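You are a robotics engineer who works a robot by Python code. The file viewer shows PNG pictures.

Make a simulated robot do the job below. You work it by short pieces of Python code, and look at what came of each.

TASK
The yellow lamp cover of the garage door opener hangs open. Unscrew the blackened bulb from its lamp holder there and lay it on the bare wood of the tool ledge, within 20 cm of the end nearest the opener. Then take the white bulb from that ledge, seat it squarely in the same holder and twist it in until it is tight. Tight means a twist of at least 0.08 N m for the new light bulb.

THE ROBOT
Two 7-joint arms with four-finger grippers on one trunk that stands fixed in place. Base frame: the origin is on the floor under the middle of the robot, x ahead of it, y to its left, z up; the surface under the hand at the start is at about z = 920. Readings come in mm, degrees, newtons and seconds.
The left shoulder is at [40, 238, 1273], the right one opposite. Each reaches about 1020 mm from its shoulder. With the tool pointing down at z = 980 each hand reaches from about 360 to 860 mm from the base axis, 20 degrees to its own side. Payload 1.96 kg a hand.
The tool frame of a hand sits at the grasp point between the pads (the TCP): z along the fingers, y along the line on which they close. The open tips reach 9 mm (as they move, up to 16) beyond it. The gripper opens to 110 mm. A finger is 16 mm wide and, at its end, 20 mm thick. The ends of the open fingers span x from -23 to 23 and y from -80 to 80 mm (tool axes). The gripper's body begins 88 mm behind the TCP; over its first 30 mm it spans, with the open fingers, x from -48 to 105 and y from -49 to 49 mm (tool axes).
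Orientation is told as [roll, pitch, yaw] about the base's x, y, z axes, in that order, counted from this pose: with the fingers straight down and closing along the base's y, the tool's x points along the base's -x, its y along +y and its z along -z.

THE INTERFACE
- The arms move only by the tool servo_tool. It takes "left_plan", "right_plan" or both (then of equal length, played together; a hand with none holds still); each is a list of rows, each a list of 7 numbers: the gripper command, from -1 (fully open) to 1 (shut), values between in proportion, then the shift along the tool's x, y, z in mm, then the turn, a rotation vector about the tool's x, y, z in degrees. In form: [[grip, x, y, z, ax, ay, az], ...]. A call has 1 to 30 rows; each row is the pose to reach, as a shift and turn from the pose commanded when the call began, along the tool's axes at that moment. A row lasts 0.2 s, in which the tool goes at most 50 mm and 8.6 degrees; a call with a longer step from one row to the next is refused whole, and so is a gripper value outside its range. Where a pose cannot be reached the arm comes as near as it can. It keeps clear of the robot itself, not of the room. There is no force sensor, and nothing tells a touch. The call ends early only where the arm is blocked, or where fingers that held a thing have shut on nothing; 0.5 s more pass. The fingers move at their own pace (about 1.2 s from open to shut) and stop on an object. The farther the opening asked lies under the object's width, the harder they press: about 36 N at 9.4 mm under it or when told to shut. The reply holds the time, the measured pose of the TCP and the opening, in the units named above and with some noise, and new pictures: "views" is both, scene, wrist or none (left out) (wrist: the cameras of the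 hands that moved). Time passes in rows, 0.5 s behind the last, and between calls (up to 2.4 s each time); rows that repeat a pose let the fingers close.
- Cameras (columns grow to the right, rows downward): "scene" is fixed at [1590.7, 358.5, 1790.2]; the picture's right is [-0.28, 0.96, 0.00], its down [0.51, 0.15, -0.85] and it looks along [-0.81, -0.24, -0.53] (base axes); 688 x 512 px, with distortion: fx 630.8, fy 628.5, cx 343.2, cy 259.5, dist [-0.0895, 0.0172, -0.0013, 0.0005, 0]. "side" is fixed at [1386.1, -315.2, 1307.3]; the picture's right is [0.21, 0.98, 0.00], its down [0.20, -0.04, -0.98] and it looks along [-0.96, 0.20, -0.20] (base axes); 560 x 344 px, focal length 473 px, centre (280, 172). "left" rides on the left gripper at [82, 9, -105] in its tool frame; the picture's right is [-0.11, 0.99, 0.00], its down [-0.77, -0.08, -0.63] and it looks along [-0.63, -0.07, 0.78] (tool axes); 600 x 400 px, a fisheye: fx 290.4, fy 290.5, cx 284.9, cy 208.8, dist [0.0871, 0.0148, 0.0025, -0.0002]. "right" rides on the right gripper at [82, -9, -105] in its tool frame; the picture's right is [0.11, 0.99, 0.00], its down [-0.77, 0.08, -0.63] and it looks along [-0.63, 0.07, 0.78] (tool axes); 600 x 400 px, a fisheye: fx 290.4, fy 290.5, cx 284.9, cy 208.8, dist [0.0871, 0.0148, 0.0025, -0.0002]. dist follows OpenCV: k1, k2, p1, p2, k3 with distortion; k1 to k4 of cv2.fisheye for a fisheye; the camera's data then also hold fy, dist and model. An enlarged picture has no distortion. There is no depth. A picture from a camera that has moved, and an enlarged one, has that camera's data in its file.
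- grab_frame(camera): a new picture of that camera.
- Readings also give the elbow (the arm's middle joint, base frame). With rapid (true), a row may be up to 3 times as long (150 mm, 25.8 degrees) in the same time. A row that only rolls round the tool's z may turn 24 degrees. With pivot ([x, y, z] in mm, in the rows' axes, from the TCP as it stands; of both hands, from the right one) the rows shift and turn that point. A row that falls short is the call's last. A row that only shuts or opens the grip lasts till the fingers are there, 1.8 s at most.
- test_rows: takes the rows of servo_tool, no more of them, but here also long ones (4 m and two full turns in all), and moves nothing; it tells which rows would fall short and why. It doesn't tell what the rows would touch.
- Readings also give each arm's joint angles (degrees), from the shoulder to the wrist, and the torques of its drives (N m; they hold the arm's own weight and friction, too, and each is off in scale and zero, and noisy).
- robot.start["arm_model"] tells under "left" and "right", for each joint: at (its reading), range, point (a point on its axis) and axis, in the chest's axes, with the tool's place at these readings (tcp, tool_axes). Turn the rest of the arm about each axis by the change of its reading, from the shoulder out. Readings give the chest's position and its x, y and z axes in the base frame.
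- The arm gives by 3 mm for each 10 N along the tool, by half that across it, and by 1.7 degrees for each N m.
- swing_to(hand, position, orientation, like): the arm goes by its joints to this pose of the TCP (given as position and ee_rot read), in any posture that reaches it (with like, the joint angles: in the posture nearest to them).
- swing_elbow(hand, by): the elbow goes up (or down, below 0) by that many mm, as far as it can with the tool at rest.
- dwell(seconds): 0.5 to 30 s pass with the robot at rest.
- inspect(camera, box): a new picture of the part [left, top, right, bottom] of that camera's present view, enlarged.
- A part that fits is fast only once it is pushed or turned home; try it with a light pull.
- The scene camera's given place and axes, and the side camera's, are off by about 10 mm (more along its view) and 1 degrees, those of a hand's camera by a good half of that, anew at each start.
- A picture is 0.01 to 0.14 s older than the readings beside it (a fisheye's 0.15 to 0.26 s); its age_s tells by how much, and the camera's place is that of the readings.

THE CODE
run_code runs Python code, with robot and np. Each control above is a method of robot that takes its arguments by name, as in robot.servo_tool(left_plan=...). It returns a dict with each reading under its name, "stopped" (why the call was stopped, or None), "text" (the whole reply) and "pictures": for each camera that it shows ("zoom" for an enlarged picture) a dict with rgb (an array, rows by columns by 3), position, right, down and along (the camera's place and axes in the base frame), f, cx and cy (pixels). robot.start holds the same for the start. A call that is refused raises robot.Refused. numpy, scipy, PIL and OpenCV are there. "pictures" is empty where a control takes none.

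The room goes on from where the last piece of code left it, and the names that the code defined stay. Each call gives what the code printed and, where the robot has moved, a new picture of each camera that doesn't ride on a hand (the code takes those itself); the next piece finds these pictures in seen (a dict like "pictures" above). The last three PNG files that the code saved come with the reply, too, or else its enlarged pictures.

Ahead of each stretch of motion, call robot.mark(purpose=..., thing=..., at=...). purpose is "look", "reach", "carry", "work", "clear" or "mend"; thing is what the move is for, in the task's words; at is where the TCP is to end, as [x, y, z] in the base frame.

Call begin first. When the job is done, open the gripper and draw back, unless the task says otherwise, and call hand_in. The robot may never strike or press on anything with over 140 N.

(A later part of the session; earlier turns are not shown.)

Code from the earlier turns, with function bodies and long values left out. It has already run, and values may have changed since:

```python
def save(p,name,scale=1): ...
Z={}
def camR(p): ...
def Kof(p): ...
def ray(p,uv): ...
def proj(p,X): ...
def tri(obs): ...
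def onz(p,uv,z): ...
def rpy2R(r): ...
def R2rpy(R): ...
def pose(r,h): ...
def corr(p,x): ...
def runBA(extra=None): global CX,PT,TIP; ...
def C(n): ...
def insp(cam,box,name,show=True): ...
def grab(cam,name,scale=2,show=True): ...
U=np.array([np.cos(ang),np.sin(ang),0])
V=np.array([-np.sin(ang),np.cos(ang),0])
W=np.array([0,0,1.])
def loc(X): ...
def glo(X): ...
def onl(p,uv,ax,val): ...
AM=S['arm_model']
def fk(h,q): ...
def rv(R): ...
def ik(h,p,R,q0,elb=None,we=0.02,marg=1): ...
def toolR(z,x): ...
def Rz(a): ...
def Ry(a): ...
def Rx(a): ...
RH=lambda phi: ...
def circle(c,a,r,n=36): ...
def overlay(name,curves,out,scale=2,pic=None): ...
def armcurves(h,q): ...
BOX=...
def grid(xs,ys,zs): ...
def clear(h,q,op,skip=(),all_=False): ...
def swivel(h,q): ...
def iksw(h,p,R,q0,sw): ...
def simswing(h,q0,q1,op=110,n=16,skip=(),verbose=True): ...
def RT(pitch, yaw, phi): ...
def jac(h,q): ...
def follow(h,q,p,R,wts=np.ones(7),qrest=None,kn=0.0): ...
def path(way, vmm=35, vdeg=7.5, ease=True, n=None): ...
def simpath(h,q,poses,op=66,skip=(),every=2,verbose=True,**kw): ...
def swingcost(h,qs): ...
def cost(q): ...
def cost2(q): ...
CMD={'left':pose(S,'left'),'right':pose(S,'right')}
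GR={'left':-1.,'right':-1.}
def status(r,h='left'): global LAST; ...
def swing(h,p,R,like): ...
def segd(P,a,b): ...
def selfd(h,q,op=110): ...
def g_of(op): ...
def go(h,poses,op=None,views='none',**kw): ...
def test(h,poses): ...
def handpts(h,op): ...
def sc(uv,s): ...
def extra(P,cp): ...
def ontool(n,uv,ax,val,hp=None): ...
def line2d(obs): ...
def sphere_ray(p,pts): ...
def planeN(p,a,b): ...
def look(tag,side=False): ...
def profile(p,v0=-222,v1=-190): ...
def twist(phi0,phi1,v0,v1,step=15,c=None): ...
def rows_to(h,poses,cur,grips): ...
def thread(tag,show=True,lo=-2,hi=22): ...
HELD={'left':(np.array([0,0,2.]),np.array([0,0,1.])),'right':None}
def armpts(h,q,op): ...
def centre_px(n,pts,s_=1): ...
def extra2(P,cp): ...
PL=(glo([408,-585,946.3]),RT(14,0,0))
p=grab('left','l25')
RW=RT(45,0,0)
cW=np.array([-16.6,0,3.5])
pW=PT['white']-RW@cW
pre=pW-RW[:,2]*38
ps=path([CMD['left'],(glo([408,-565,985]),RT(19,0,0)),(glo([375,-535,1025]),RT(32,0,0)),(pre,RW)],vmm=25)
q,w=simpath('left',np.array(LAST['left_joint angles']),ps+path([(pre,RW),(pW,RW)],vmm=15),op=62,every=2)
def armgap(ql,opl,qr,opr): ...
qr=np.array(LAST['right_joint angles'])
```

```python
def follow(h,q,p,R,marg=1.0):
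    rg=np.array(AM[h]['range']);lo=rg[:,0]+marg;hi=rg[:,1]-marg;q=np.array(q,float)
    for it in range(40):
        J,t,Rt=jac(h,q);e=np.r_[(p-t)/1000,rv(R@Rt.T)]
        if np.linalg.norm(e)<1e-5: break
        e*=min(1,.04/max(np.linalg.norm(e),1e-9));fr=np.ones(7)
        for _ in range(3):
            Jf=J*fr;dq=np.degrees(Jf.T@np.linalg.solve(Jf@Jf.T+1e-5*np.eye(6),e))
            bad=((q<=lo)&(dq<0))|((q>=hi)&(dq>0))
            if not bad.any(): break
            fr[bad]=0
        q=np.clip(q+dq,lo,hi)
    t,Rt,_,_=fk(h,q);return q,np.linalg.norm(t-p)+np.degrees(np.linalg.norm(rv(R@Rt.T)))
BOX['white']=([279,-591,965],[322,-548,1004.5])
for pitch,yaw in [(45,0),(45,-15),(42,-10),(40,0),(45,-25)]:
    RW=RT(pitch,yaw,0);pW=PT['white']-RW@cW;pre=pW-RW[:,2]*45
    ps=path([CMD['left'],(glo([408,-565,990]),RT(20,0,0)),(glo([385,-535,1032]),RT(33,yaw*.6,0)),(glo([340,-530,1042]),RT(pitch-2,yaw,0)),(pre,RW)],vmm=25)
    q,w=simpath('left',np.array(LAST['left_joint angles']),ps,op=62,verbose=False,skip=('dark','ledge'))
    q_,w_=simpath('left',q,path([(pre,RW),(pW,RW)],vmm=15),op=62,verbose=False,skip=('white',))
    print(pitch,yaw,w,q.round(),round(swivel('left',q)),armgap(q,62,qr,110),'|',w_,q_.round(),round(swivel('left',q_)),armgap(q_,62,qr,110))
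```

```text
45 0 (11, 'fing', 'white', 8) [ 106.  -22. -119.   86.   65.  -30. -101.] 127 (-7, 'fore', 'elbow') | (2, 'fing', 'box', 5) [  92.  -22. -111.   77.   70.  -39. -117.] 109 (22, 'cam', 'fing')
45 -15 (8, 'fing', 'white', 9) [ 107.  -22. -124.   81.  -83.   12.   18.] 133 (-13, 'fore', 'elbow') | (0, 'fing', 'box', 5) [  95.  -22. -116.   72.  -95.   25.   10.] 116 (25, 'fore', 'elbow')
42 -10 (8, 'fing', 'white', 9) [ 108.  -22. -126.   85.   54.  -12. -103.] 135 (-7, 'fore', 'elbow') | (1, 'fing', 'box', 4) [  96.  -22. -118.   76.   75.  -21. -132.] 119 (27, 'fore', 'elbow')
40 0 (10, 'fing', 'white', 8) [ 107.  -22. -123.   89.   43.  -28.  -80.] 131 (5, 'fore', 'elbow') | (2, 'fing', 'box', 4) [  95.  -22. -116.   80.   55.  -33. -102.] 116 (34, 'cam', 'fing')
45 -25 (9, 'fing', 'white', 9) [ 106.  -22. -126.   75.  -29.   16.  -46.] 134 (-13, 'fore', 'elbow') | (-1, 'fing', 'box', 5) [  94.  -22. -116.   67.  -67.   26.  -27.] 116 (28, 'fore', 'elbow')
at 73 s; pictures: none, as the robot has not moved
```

```python
def RR(pitch,yaw=0):
    # right tool: toward +V, pitched down, camera on the upper / +V side
    hd=V*np.cos(np.radians(yaw))+U*np.sin(np.radians(yaw))
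    z=hd*np.cos(np.radians(pitch))-W*np.sin(np.radians(pitch));x=hd*np.sin(np.radians(pitch))+W*np.cos(np.radians(pitch))
    return toolR(z,x)
RW=RT(43,0,0);pW=PT['white']-RW@cW;pre=pW-RW[:,2]*45
psL=path([CMD['left'],(glo([408,-565,990]),RT(20,0,0)),(glo([388,-532,1030]),RT(32,0,0)),(glo([340,-527,1042]),RT(40,0,0)),(pre,RW)],vmm=25)
ql0=np.array(LAST['left_joint angles'])
qpre,w=simpath('left',ql0,psL,op=62,verbose=False,skip=('dark','ledge'));print(w)
qg,w=simpath('left',qpre,path([(pre,RW),(pW,RW)],vmm=15),op=62,verbose=False,skip=('white',))
G=glo([320,-470,1075]);RL=RT(0,0,0);pLh=G-RL@cW
psU=path([(pW,RW),(pW+W*55,RW),(glo([308,-530,1090]),RT(28,0,0)),(pLh,RL)],vmm=25)
qh,w=simpath('left',qg,psU,op=45,verbose=True,skip=('white',));print(w)
dB=np.array([-np.sin(np.radians(47)),0,np.cos(np.radians(47))]);dBw=RL@dB
RRh=RR(43);print(RRh[:,0]@dBw)
pRh=G+dBw*62.
for sw in (-86,-110,-125):
    q0,e=iksw('right',*CMD['right'],qr,sw);print('sw',sw,q0.round(),loc(fk('right',q0)[2][3]).round(),armgap(qpre,62,q0,110),armgap(qg,62,q0,110))
    rd=(glo([270,-660,1190]),RR(75,0))
    q1_,w=simpath('right',q0,path([CMD['right'],rd]),op=60,verbose=False);print('  ready',q1_.round(),loc(fk('right',q1_)[2][3]).round(),w,armgap(qpre,62,q1_,60),armgap(follow('left',qg,pW+W*55,RW)[0],62,q1_,60))
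    q2_,w=simpath('right',q1_,path([rd,(pRh-RRh[:,2]*50,RRh),(pRh,RRh)]),op=60,verbose=False);print('  grip',q2_.round(),loc(fk('right',q2_)[2][3]).round(),w,armgap(qh,45,q2_,60),np.linalg.norm(fk('right',q2_)[0]-pRh).round(1))
    q3_,w=simpath('right',q2_,[(G-RR(a)[:,0]*62,RR(a)) for a in np.linspace(43,90,8)],op=26,verbose=False);print('  turned',q3_.round(),loc(fk('right',q3_)[2][3]).round(),w,armgap(qh,45,q3_,26),np.linalg.norm(fk('right',q3_)[0]-(G-V*62)).round(1))
```

```text
(10, 'fing', 'white', 8)
0 [ 301. -578. 1005.] [  94.  -22. -113.   78.   66.  -36. -111.] err 0.0 sw 113 [ 426. -117. 1289.] (9, 'fing', 'box')
2 [ 301. -578. 1045.] [  99.  -22. -111.   80.   71.  -36. -113.] err 0.0 sw 115 [ 425. -114. 1324.] (45, 'fing', 'flapR')
4 [ 304. -552. 1081.] [  95.  -14. -105.   91.   51.  -42. -100.] err 0.0 sw 105 [ 467.  -72. 1299.] (69, 'fing', 'flapR')
6 [ 311. -514. 1091.] [ 83.  -5. -98. 102.  30. -48. -93.] err 0.0 sw 91 [ 502.  -18. 1215.] (78, 'fing', 'flapR')
8 [ 317. -483. 1091.] [ 70.   1. -93. 107.   7. -45. -92.] err 0.0 sw 78 [ 501.   35. 1116.] (87, 'fing', 'flapR')
10 [ 320. -466. 1092.] [ 62.   4. -90. 108.  -6. -40. -92.] err 0.0 sw 70 [ 487.   62. 1064.] (95, 'fing', 'flapR')
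(9, 'fing', 'box', 0)
-1.0
sw -86 [ 99. -12.  77. 108.  33. 126.  57.] [ 376. -339. 1347.] (-2, 'fore', 'elbow') (26, 'cam', 'fing')
  ready [ 99.  -5.  80.  93.  12. 151.  95.] [ 360. -392. 1346.] (61, 'fing', 'cord', 8) (28, 'fore', 'elbow') (9, 'fore', 'elbow')
  grip [ 95.  -9. 110.  95.   6. 157.  95.] [ 378. -357. 1296.] (7, 'wrist', 'cord', 6) (28, 'fing', 'fing') 0.0
  turned [ 70. -22.  60. 115.  25. 163.  89.] [ 377. -252. 1147.] (19, 'fing', 'white', 2) (-29, 'fore', 'elbow') 22.5
sw -110 [116. -12.  98. 108.  37.  97.  79.] [ 343. -321. 1462.] (27, 'cam', 'fing') (26, 'cam', 'fing')
  ready [110.  -5.  95.  93.  22. 125. 119.] [ 342. -382. 1424.] (61, 'fing', 'cord', 8) (82, 'fore', 'elbow') (55, 'cam', 'fing')
  grip [102.  -6. 120.  95.  18. 135. 117.] [ 364. -379. 1350.] (7, 'wrist', 'cord', 6) (28, 'fing', 'fing') 0.0
  turned [122. -22. 128. 117.  52.  67. 151.] [ 343. -237. 1481.] (17, 'wrist', 'cord', 0) (27, 'fing', 'fing') 0.0
sw -125 [127. -10. 111. 108.  34.  81.  92.] [ 304. -326. 1527.] (27, 'cam', 'fing') (26, 'cam', 'fing')
  ready [118.  -4. 105.  93.  22. 112. 131.] [ 319. -383. 1473.] (61, 'fing', 'cord', 8) (87, 'cam', 'fing') (55, 'cam', 'fing')
  grip [108.  -2. 129.  95.  21. 122. 128.] [ 348. -400. 1387.] (8, 'wrist', 'cord', 6) (28, 'fing', 'fing') 0.0
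  turned [122. -22. 128. 117.  52.  67. 151.] [ 343. -237. 1481.] (16, 'wrist', 'cord', 0) (27, 'fing', 'fing') 0.0
at 73 s; pictures: none, as the robot has not moved
```

```python
def RD(a): return toolR(-W,U*np.cos(np.radians(a))+V*np.sin(np.radians(a)))
def go2(pl,opl,pr,opr):
    gl=[GR['left']]*len(pl) if opl is None else [g_of(o) for o in np.broadcast_to(opl,len(pl))]
    gr=[GR['right']]*len(pr) if opr is None else [g_of(o) for o in np.broadcast_to(opr,len(pr))]
    r=robot.servo_tool(left_plan=rows_to('left',pl,CMD['left'],gl),right_plan=rows_to('right',pr,CMD['right'],gr))
    if r['stopped'] is None: CMD['left']=pl[-1];CMD['right']=pr[-1];GR['left']=gl[-1];GR['right']=gr[-1]
    else: print(r['text']);CMD['left']=pose(r,'left');CMD['right']=pose(r,'right')
    status(r,'right');status(r,'left');return r
rd=(glo([228,-640,1180]),RD(220))
q0,e=iksw('right',*CMD['right'],qr,-118)
psR=path([CMD['right'],rd],vdeg=8);n=len(psR)
psL=path([CMD['left'],(glo([408,-565,990]),RT(20,0,0)),(glo([390,-532,1030]),RT(32,0,0)),(glo([340,-526,1045]),RT(40,0,0)),(pre,RW)],n=n)
a,b=ql0,q0;gaps=[]
for (p,R),(p_,R_) in zip(psL,psR):
    a,_=follow('left',a,p,R);b,_=follow('right',b,p_,R_);gaps.append(armgap(a,62,b,60)[0])
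print(n,gaps,b.round(),loc(fk('right',q0)[2][3]).round(),loc(fk('right',b)[2][3]).round(),armgap(follow('left',qg,pW+W*55,RW)[0],62,b,60))
print(max(np.degrees(np.linalg.norm(rv(psR[i][1].T@psR[i+1][1]))) for i in range(n-1)))
if min(gaps)>35:
    robot.mark(purpose='reach',thing='white bulb',at=[float(x) for x in pW])
    r=robot.swing_elbow(hand='right',by=150);status(r,'right')
    r=go2(psL,62,psR,56)
    p=insp('left',[190,120,400,290],'l26',False);p['hp']=pose(LAST,'left');save(p,'l26.png',1.5)
    p=insp('side',[80,200,220,320],'d26',False);p['hp']=pose(LAST,'left');save(p,'d26.png',2.5)
    p=insp('scene',[115,200,235,300],'s26',False);p['hp']=pose(LAST,'left');save(p,'s26.png',2)
```

```text
13 [168, 159, 151, 145, 142, 139, 131, 119, 106, 96, 85, 76, 72] [138.  -4. 125. 111.  28.  64.  25.] [ 324. -322. 1498.] [ 242. -346. 1588.] (53, 'cam', 'fing')
7.276785714285737
t 74.5 stop None right loc [ 236.3 -646.5 1191.5] err [-0.2  0.1  0.4] [0. 0. 0.] open 110.1
   q [120.6 -11.5 103.2 108.   36.1  90.2  84.2] sw -116 elb [ 328. -322. 1490.] tq [25.59, -2.5, -9.64, -3.38, -0.24, 0.19, -0.01] [(129, 'fing', 'cord'), (134, 'body', 'cord'), (147, 'wrist', 'bigpost')]
t 79.5 stop None right loc [ 227.7 -641.7 1179.7] err [-0.3 -1.7 -0.3] [-0.2  0.2  0.1] open 56.3
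   q [135.9  -5.  122.6 110.4  29.5  66.4  22.7] sw -140 elb [ 253. -343. 1579.] tq [23.65, -4.95, -7.19, -5.51, -0.06, 0.05, 0.11] [(108, 'fing', 'cord'), (134, 'body', 'cord'), (147, 'fing', 'bigpost')]
t 79.5 stop None left loc [ 300.8 -545.6 1027.4] err [ 0.2 -0.2  1.1] [0.1 0.1 0.1] open 62.1
   q [  79.5  -14.1  -93.2   87.    65.3  -59.8 -119.9] sw 84 elb [ 456.  -74. 1198.] tq [27.58, -3.87, 12.74, 2.51, -0.69, 0.83, 0.05] [(10, 'fing', 'white'), (14, 'fing', 'flapR'), (29, 'fing', 'box')]
at 80 s; pictures: scene, side, l26.png, d26.png, s26.png
```

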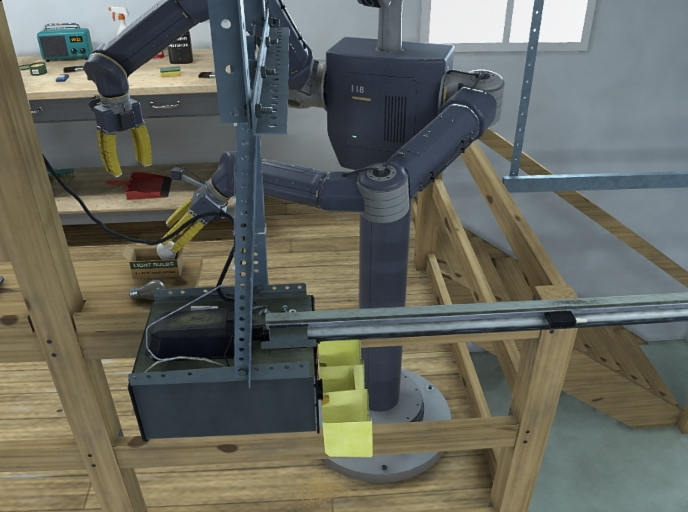

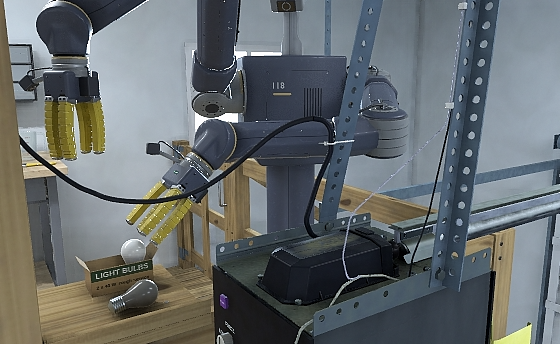

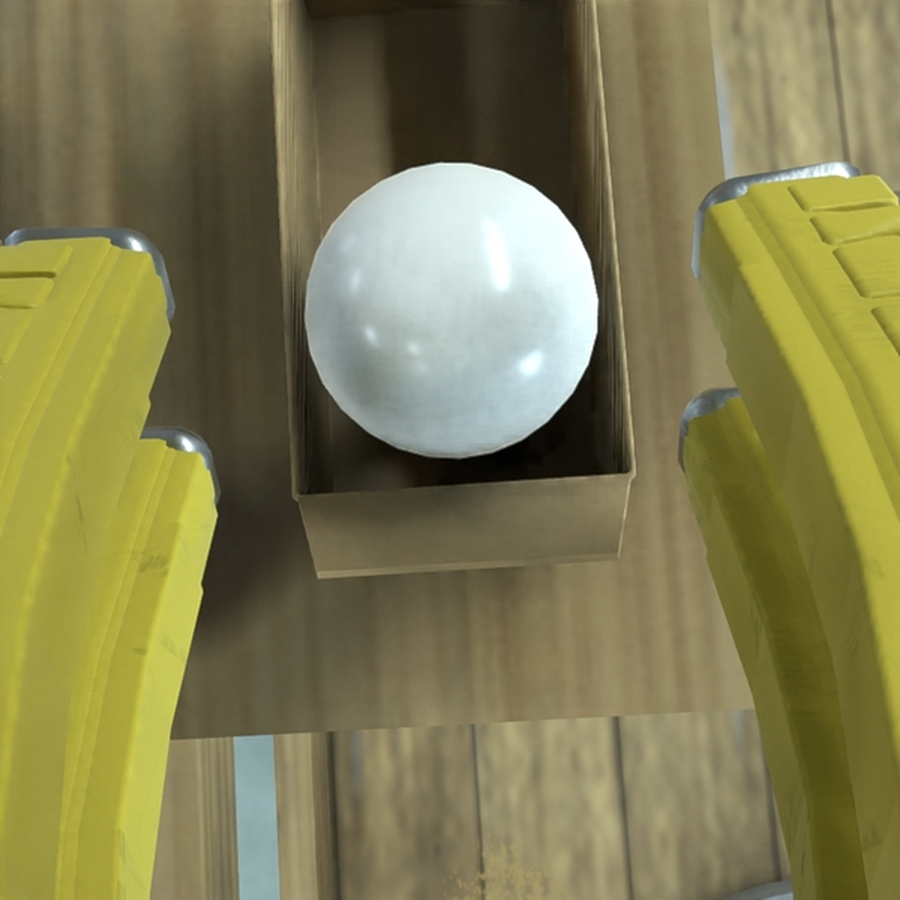

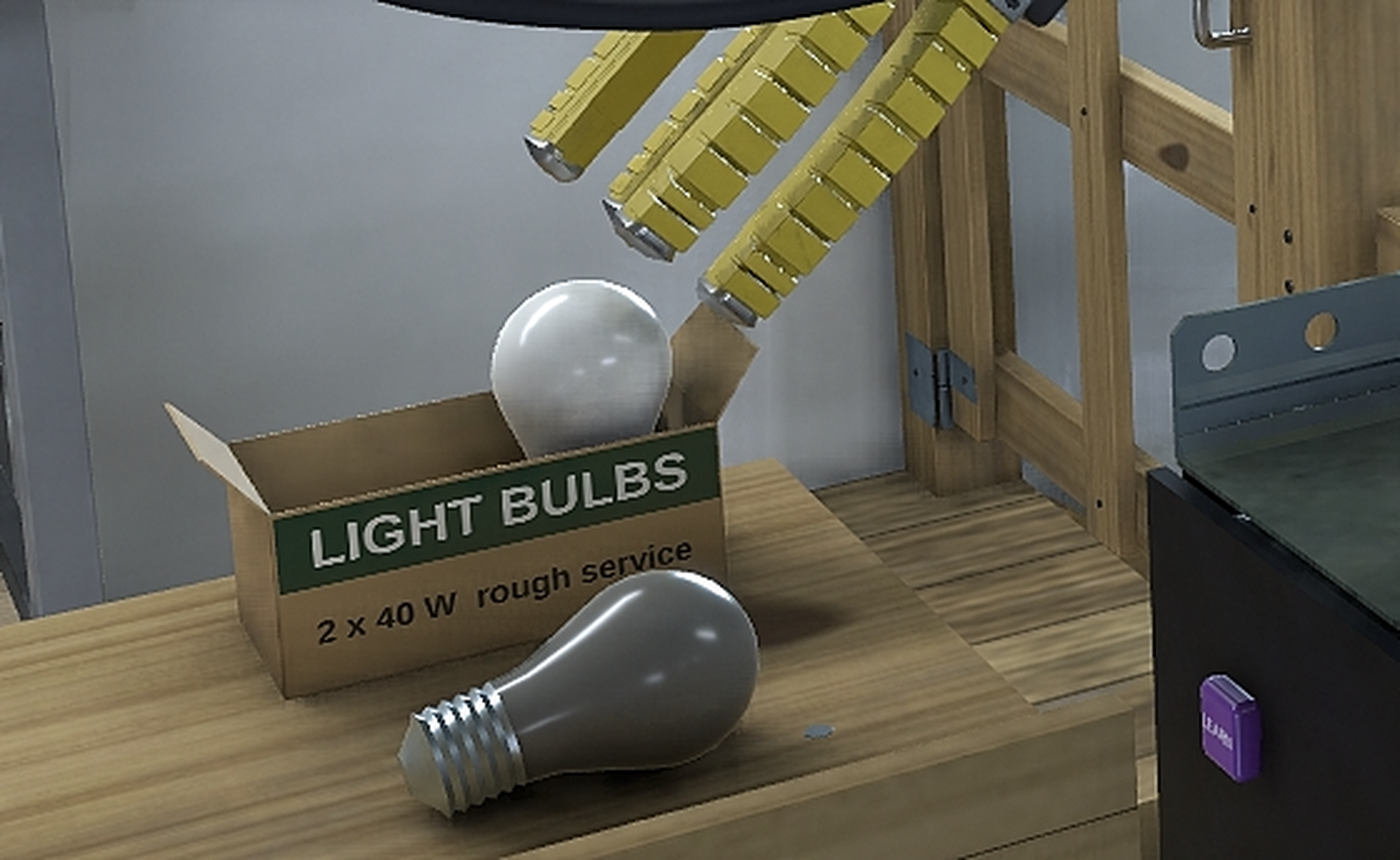

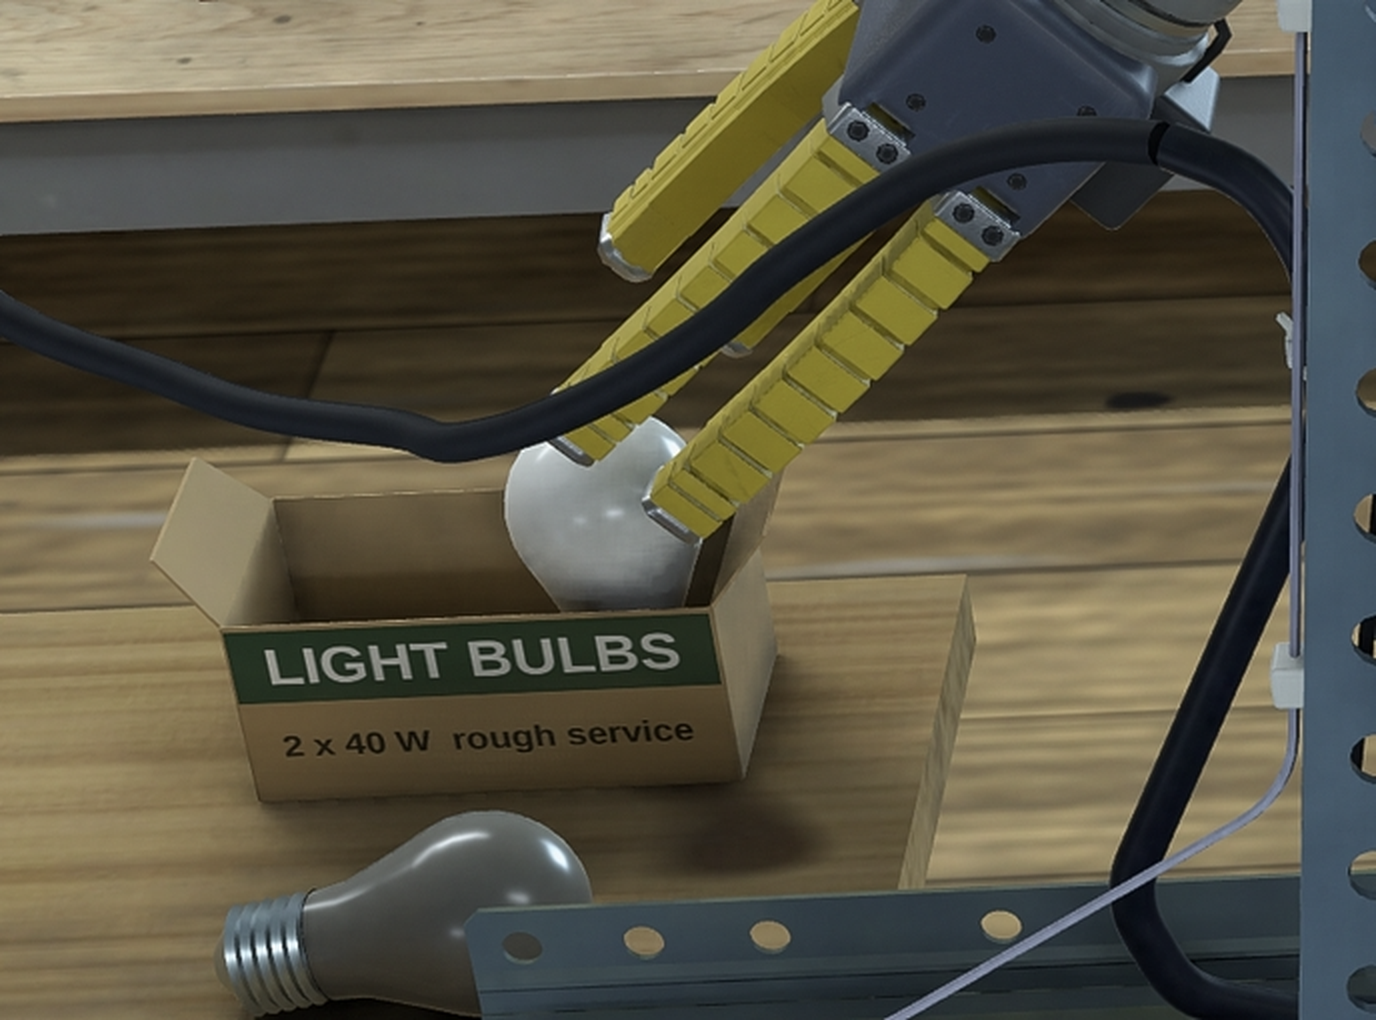

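```python
def globe_tool(n,pts,s_=1.5):
    o,d,a=sphere_ray(C(n),[sc(uv,s_) for uv in pts]);X=o+d*23.33/np.sin(a);hp=Z[n]['hp'];return hp[1].T@(X-hp[0]),loc(X)
print(globe_tool('l26',[(305,310),(347,207),(450,162),(553,204),(598,310),(556,414),(452,459),(348,415)]))
print('dark held',globe_tool('l21',[(250,540),(305,676),(440,735),(575,678),(630,545),(300,405),(565,390)]))
print('dark l6',globe_tool('l6',[(256,540),(310,671),(447,733),(580,675),(637,540),(305,405),(575,395)]))
hp=Z['l26']['hp'];print('BA',hp[1].T@(PT['white']-hp[0]))
cs=[]
for sx in(-1,1):
    for sy in(-1,1): cs.append(((hp[0]+hp[1]@np.array([15.2*sx,38.5*sy,16.5]))[None],(255,0,0)))
cs.append((PT['white'][None],(0,255,0)))
overlay('d26',cs,'o1.png',2.5);overlay('s26',cs,'o2.png',2)
```

```text
(array([-16.719,   0.575,  48.455]), array([ 300.309, -569.699,  982.167]))
dark held (array([ 0.4  , -1.121, -1.513]), array([ 806.294, -148.856,  992.05 ]))
dark l6 (array([-0.279,  0.054, -1.012]), array([ 805.141, -161.034,  991.415]))
BA [-17.569   0.35   49.074]
at 80 s; pictures: o1.png, o2.png
```

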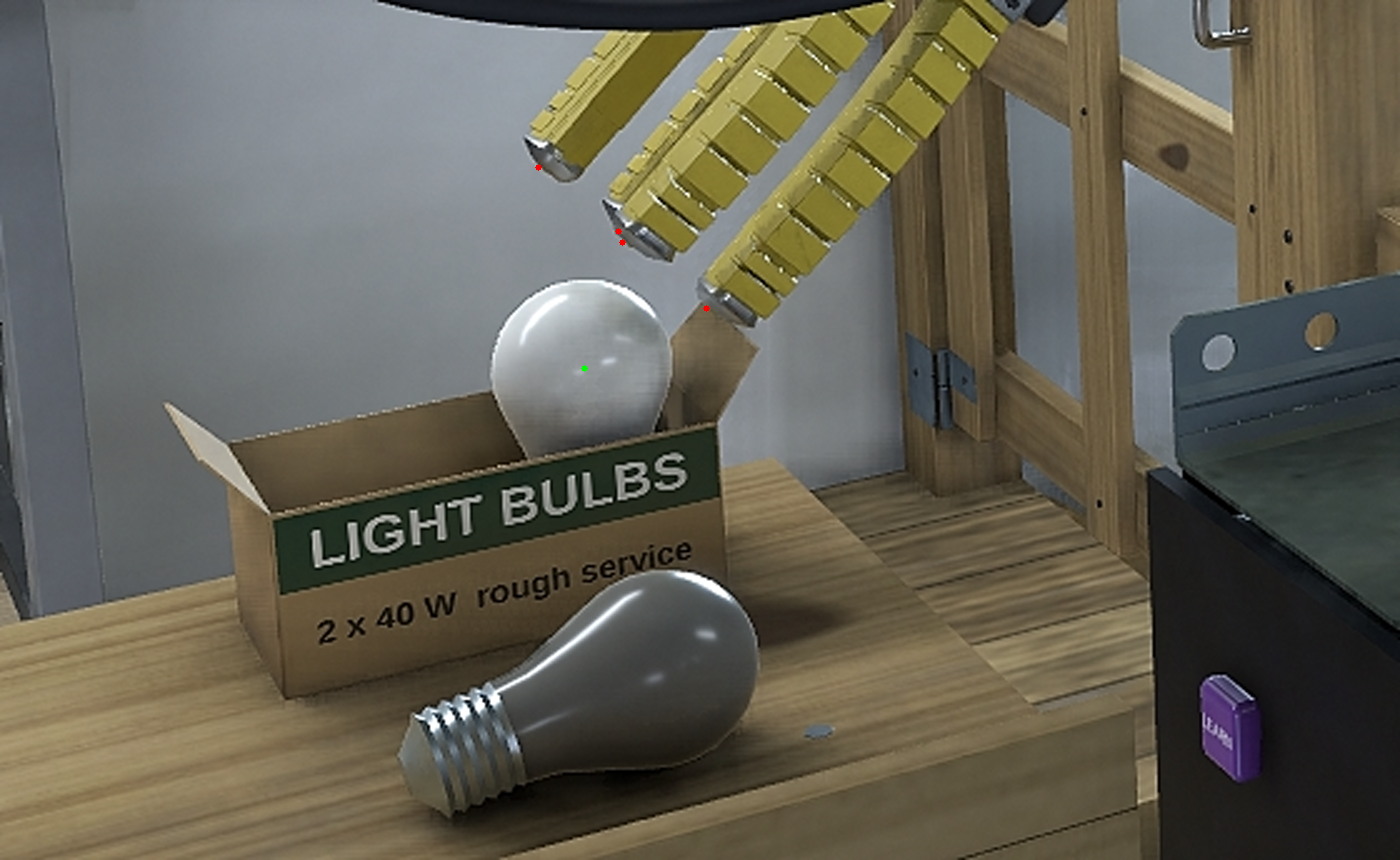

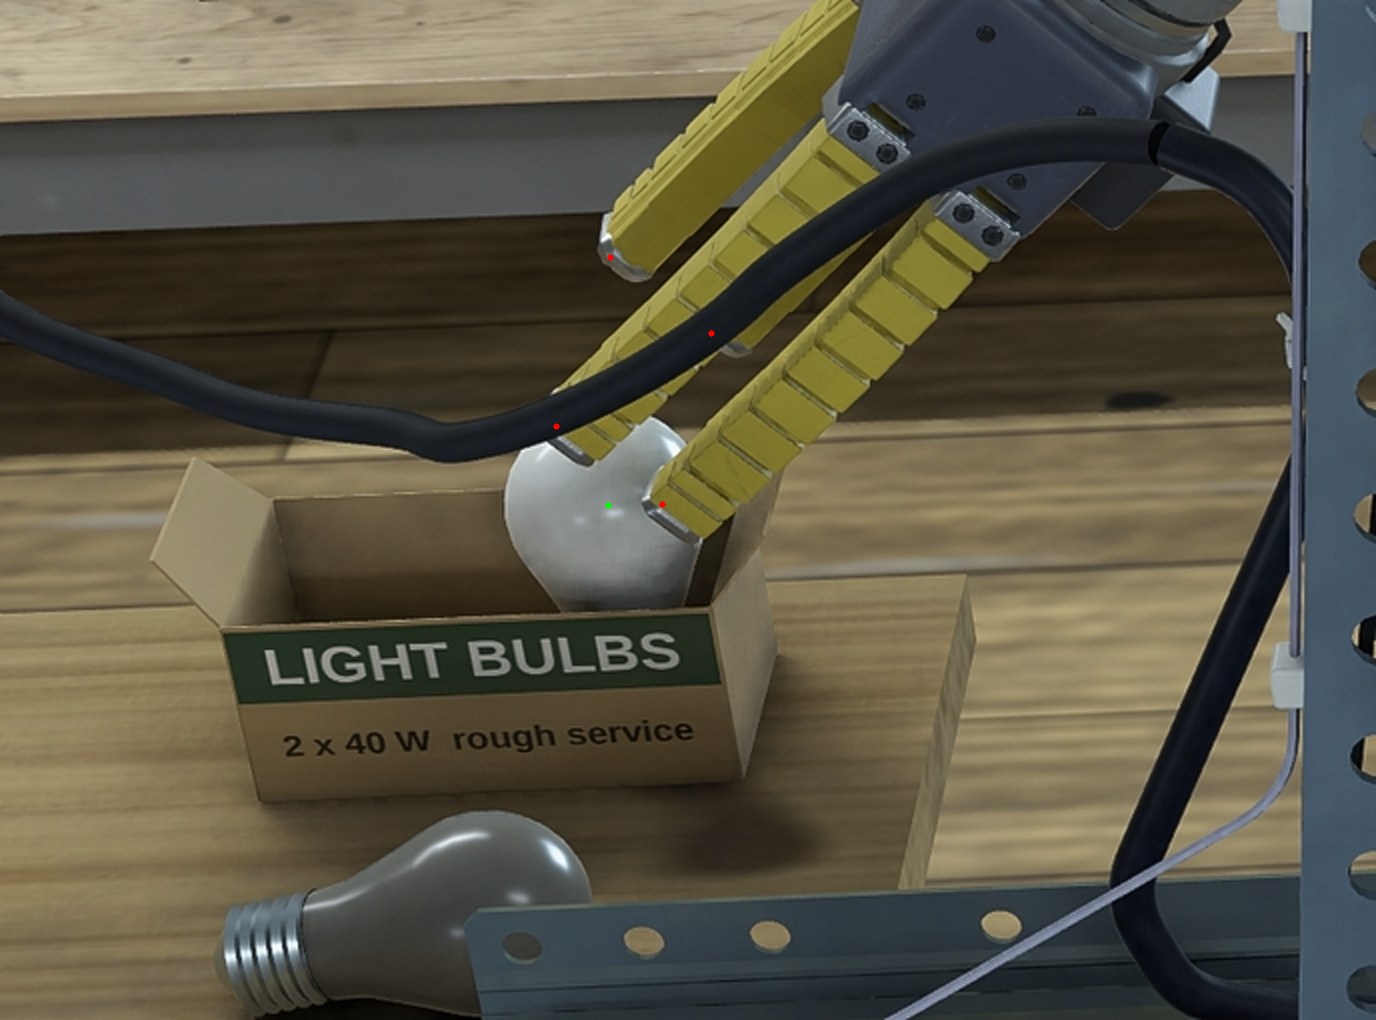

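```python
pg=CMD['left'][0]+RW@np.array([-1.0,0.4,46.0])
ps=path([CMD['left'],(pg,RW)],vmm=12)
r=go('left',ps,op=[62]*(len(ps)-2)+[54,54])
def lookW(tag):
    p=insp('left',[190,120,400,290],'l'+tag,False);p['hp']=pose(LAST,'left');save(p,'l'+tag+'.png',1.5)
    p=insp('side',[95,215,185,285],'d'+tag,False);p['hp']=pose(LAST,'left');save(p,'d'+tag+'.png',2)
    p=insp('scene',[135,215,205,275],'s'+tag,False);p['hp']=pose(LAST,'left');save(p,'s'+tag+'.png',1.5)
lookW('27')
```

```text
t 81.1 stop None left loc [ 299.4 -578.3  994.6] err [-0.7  0.1  0.4] [ 0.2 -0.3  0. ] open 55.1
   q [  76.2  -18.3  -94.1   77.8   64.2  -55.8 -125.7] sw 82 elb [ 431.  -95. 1172.] tq [27.12, -5.28, 13.39, 4.73, -0.69, 0.83, 0.11] [(-2, 'fing', 'box'), (6, 'fing', 'white'), (11, 'fing', 'flapR')]
at 81 s; pictures: scene, side, l27.png, d27.png, s27.png
```

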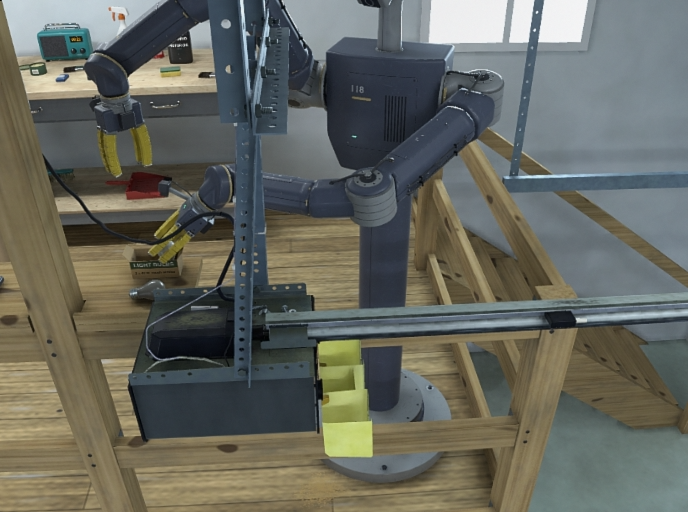

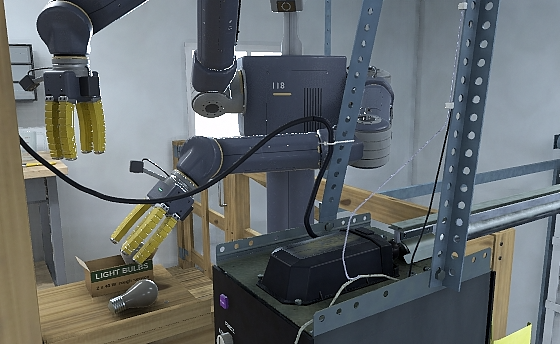

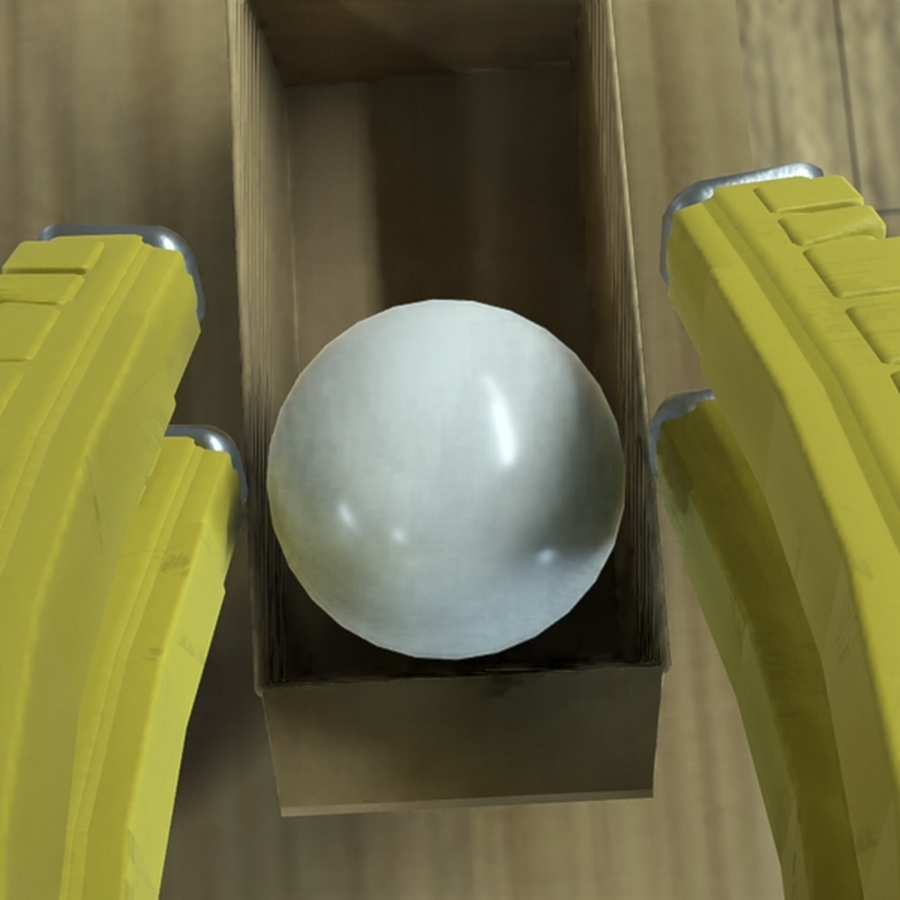

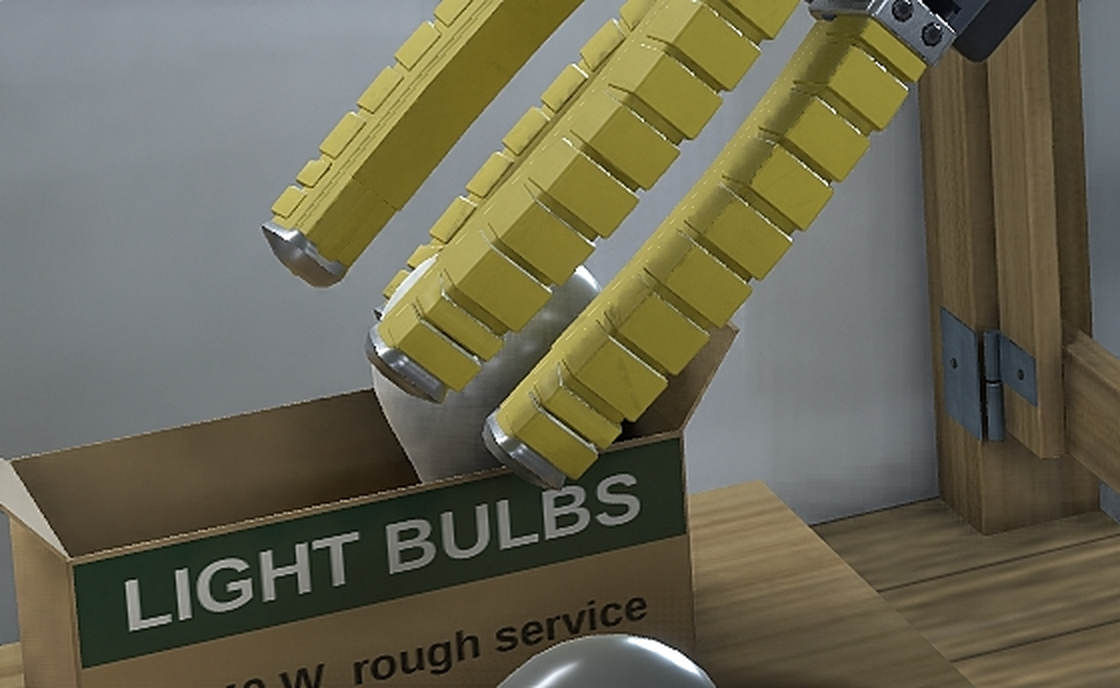

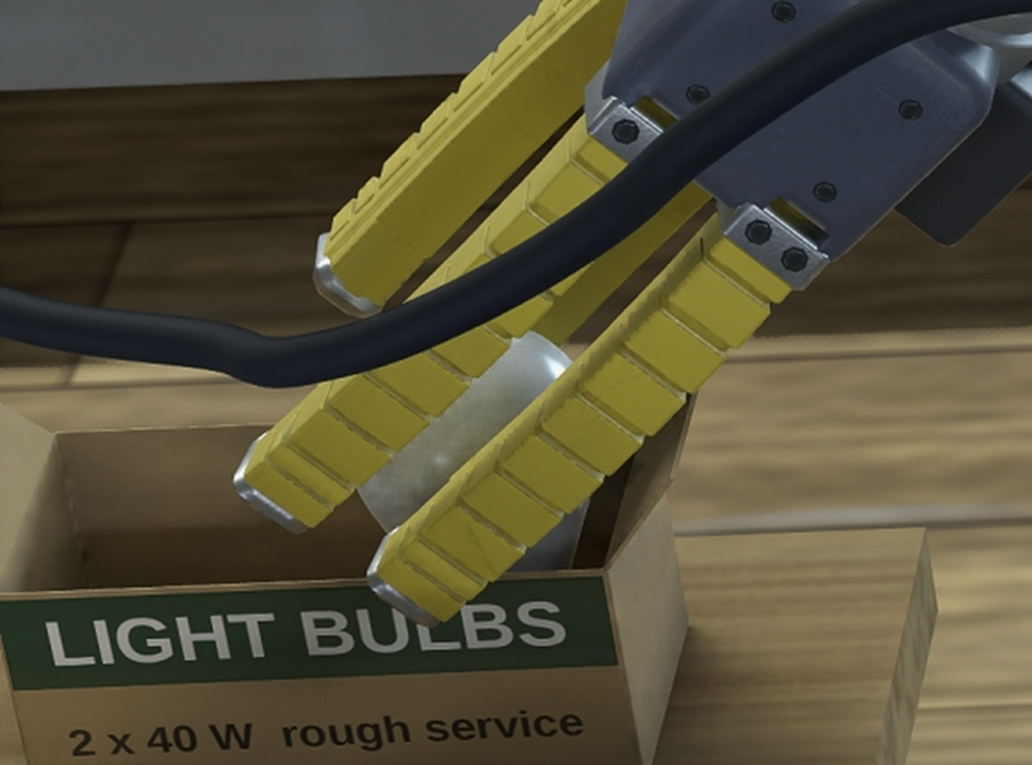

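```python
c,_=globe_tool('l27',[(267,478),(318,353),(444,299),(571,350),(625,480),(574,606),(447,659),(320,607)]);print(c)
hp=Z['l27']['hp']
A_=tri([(C('d27'),sc((578,481),2)),(C('s27'),sc((444,625),1.5))]);B_=tri([(C('d27'),sc((523,436),2)),(C('s27'),sc((385,579),1.5))])
for X,e in(A_,B_): print(loc(X),hp[1].T@(X-hp[0]),e)
print('globe',hp[1].T@(PT['white']-hp[0]))
if abs(c[0]+15.5)<2.5:
    r=go('left',[CMD['left']],op=38)
    lookW('28')
```

```text
[-15.222  -2.373   5.403]
[ 349.179 -569.288  971.472] [-23.026 -49.716   9.463] [0.2, 0.2]
[ 348.526 -578.602  982.098] [ -8.905 -49.066   8.951] [0.4, 0.4]
globe [-15.806  -1.097   2.881]
t 81.8 stop None left loc [ 299.1 -578.2  994.7] err [-1.   0.2  0.5] [ 0.2 -0.3  0. ] open 45.1
   q [  76.2  -18.3  -94.1   77.9   64.2  -55.9 -125.7] sw 82 elb [ 431.  -95. 1172.] tq [27.69, -5.28, 12.6, 2.8, -0.66, 0.94, 0.06] [(-2, 'fing', 'box'), (0, 'fing', 'white'), (9, 'fing', 'flapR')]
at 82 s; pictures: scene, side, l28.png, d28.png, s28.png
```

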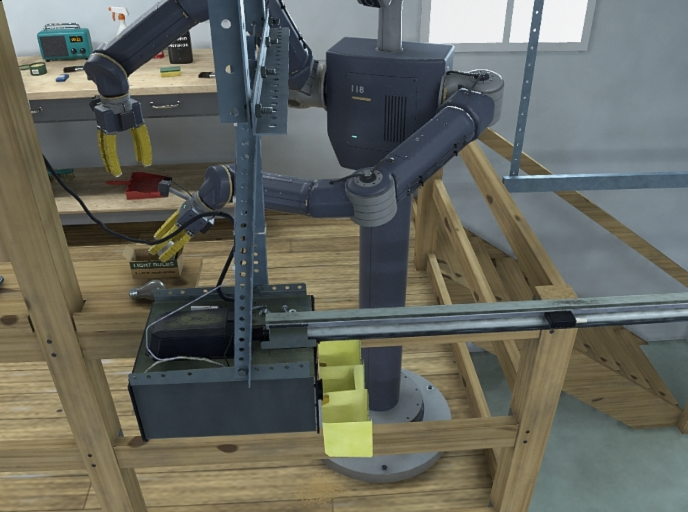

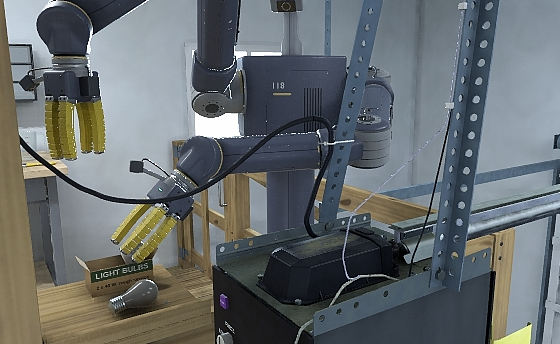

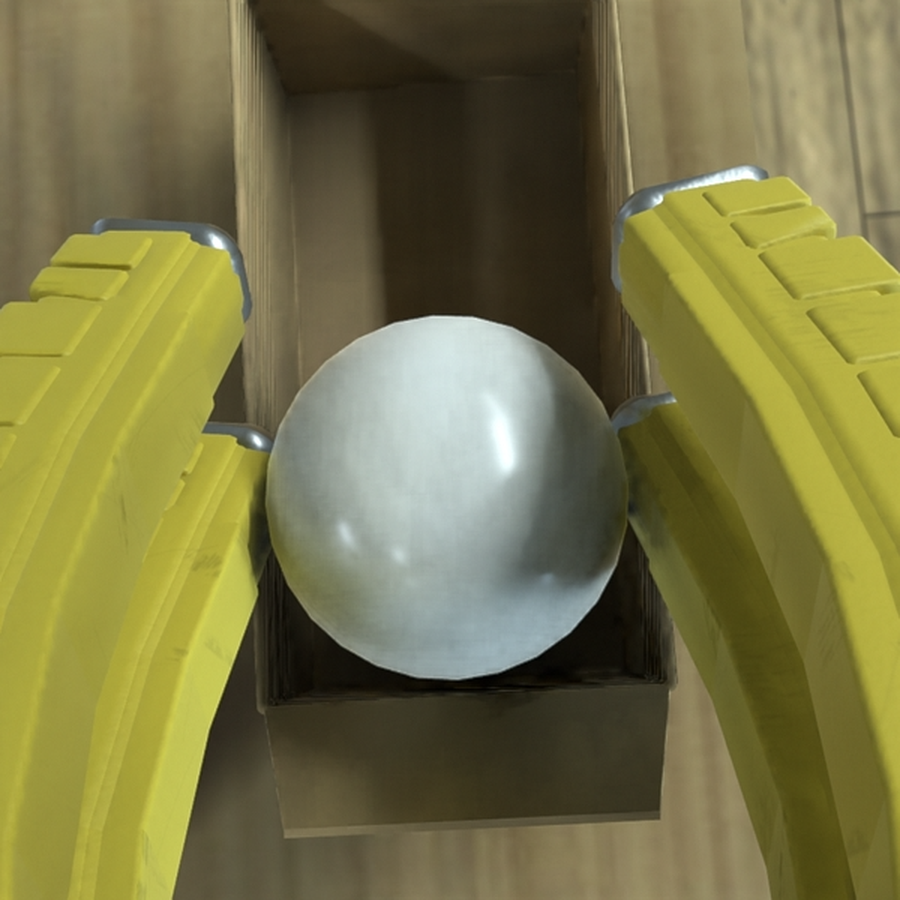

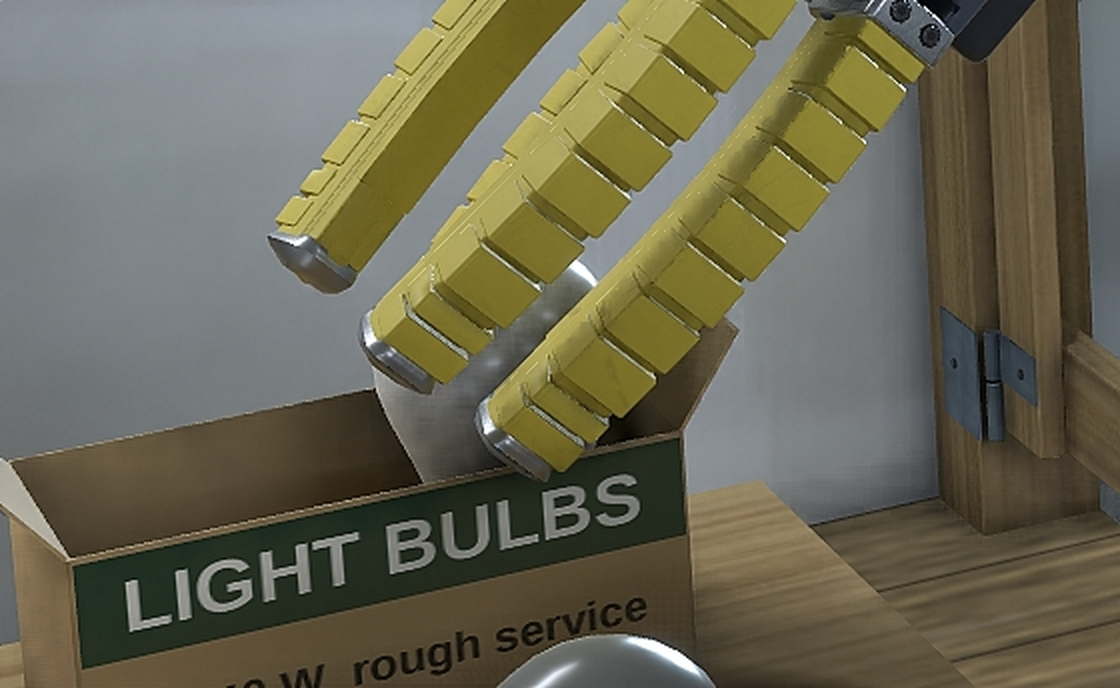

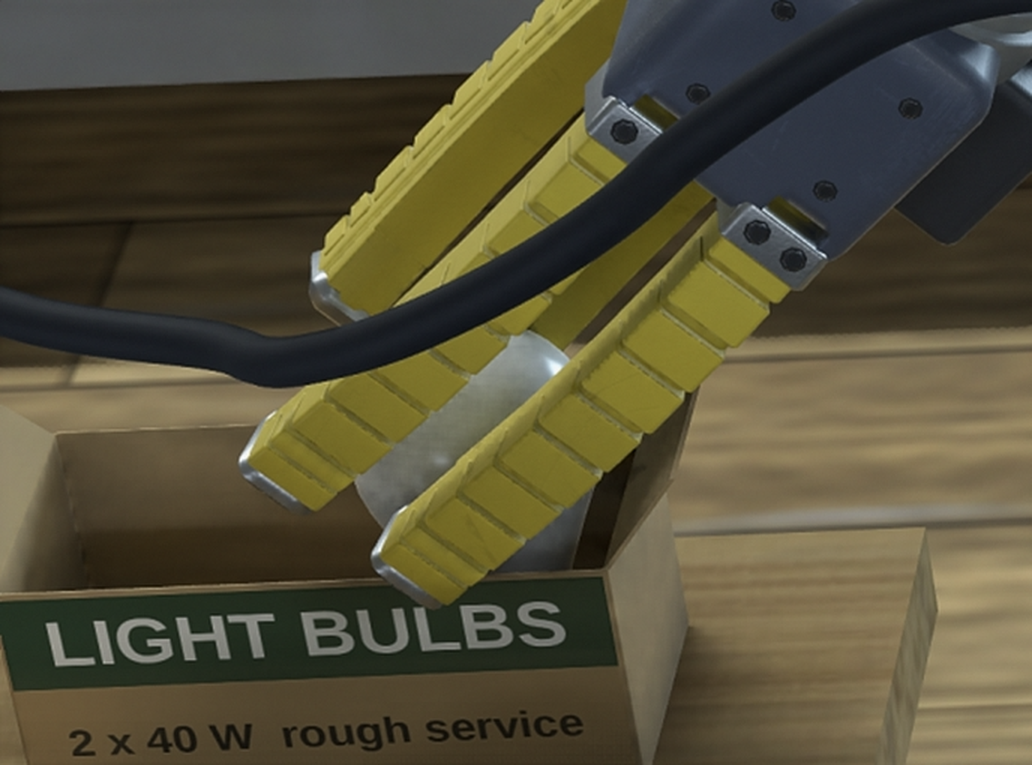

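```python
robot.mark(purpose='carry',thing='white bulb',at=[float(a) for a in glo([330,-470,1060])])
ps=path([CMD['left'],(CMD['left'][0]+W*60,RW)],vmm=14)
test('left',ps)
r=go('left',ps)
def lookW(tag,db=[80,170,220,280],sb=[120,180,230,275]):
    hl=pose(LAST,'left');hr=pose(LAST,'right')
    p=insp('left',[190,120,400,290],'l'+tag,False);p['hp']=hl;p['hr']=hr;save(p,'l'+tag+'.png',1.5)
    p=insp('side',db,'d'+tag,False);p['hp']=hl;p['hr']=hr;save(p,'d'+tag+'.png',2)
    p=insp('scene',sb,'s'+tag,False);p['hp']=hl;p['hr']=hr;save(p,'s'+tag+'.png',1.5)
lookW('29')
```

```text
every row is in reach
time: 83.9
left_position: [489.2, -430.7, 1054.4]
left_ee_rot: [-0.2, 46.7, 111.2]
left_opening: 39.4
left_joint angles: [82.0, -18.2, -91.2, 80.1, 70.3, -59.2, -124.5]
left_joint torques: [27.55, -2.26, 12.93, 2.66, -0.58, 0.91, 0.16]
left_elbow: [445.7, 68.2, 1214.3]
right_position: [444.2, -515.4, 1179.9]
right_ee_rot: [0.1, 0.1, 60.9]
right_opening: 56.3
right_joint angles: [135.9, -5.0, 122.6, 110.4, 29.6, 66.4, 22.8]
right_joint torques: [22.38, -4.89, -6.59, -5.29, -0.3, 0.1, -0.13]
right_elbow: [359.6, -224.6, 1579.2]
left joints allow a turn about the tool's z of: [60.0, -130.0]
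chest position: [0.2, -0.3, 1272.0]
chest axes: [[1.0, 0.0, 0.0], [0.0, 1.0, 0.0], [0.0, 0.0, 1.0]]
stopped in row 7 (left hand): the held thing left the tool; the commanded pose is now the measured one
t 83.9 stop stopped in row 7 (left hand): the held thing left the tool; the commanded pose is now the measured one left loc [ 300.3 -578.5 1054.4] err [0. 0. 0.] [0. 0. 0.] open 39.4
   q [  82.   -18.2  -91.2   80.1   70.3  -59.2 -124.5] sw 85 elb [ 440.  -98. 1214.] tq [27.55, -2.26, 12.93, 2.66, -0.58, 0.91, 0.16] [(22, 'fing', 'white'), (52, 'fing', 'flapR'), (58, 'fing', 'box')]
at 84 s; pictures: scene, side, l29.png, d29.png, s29.png
```

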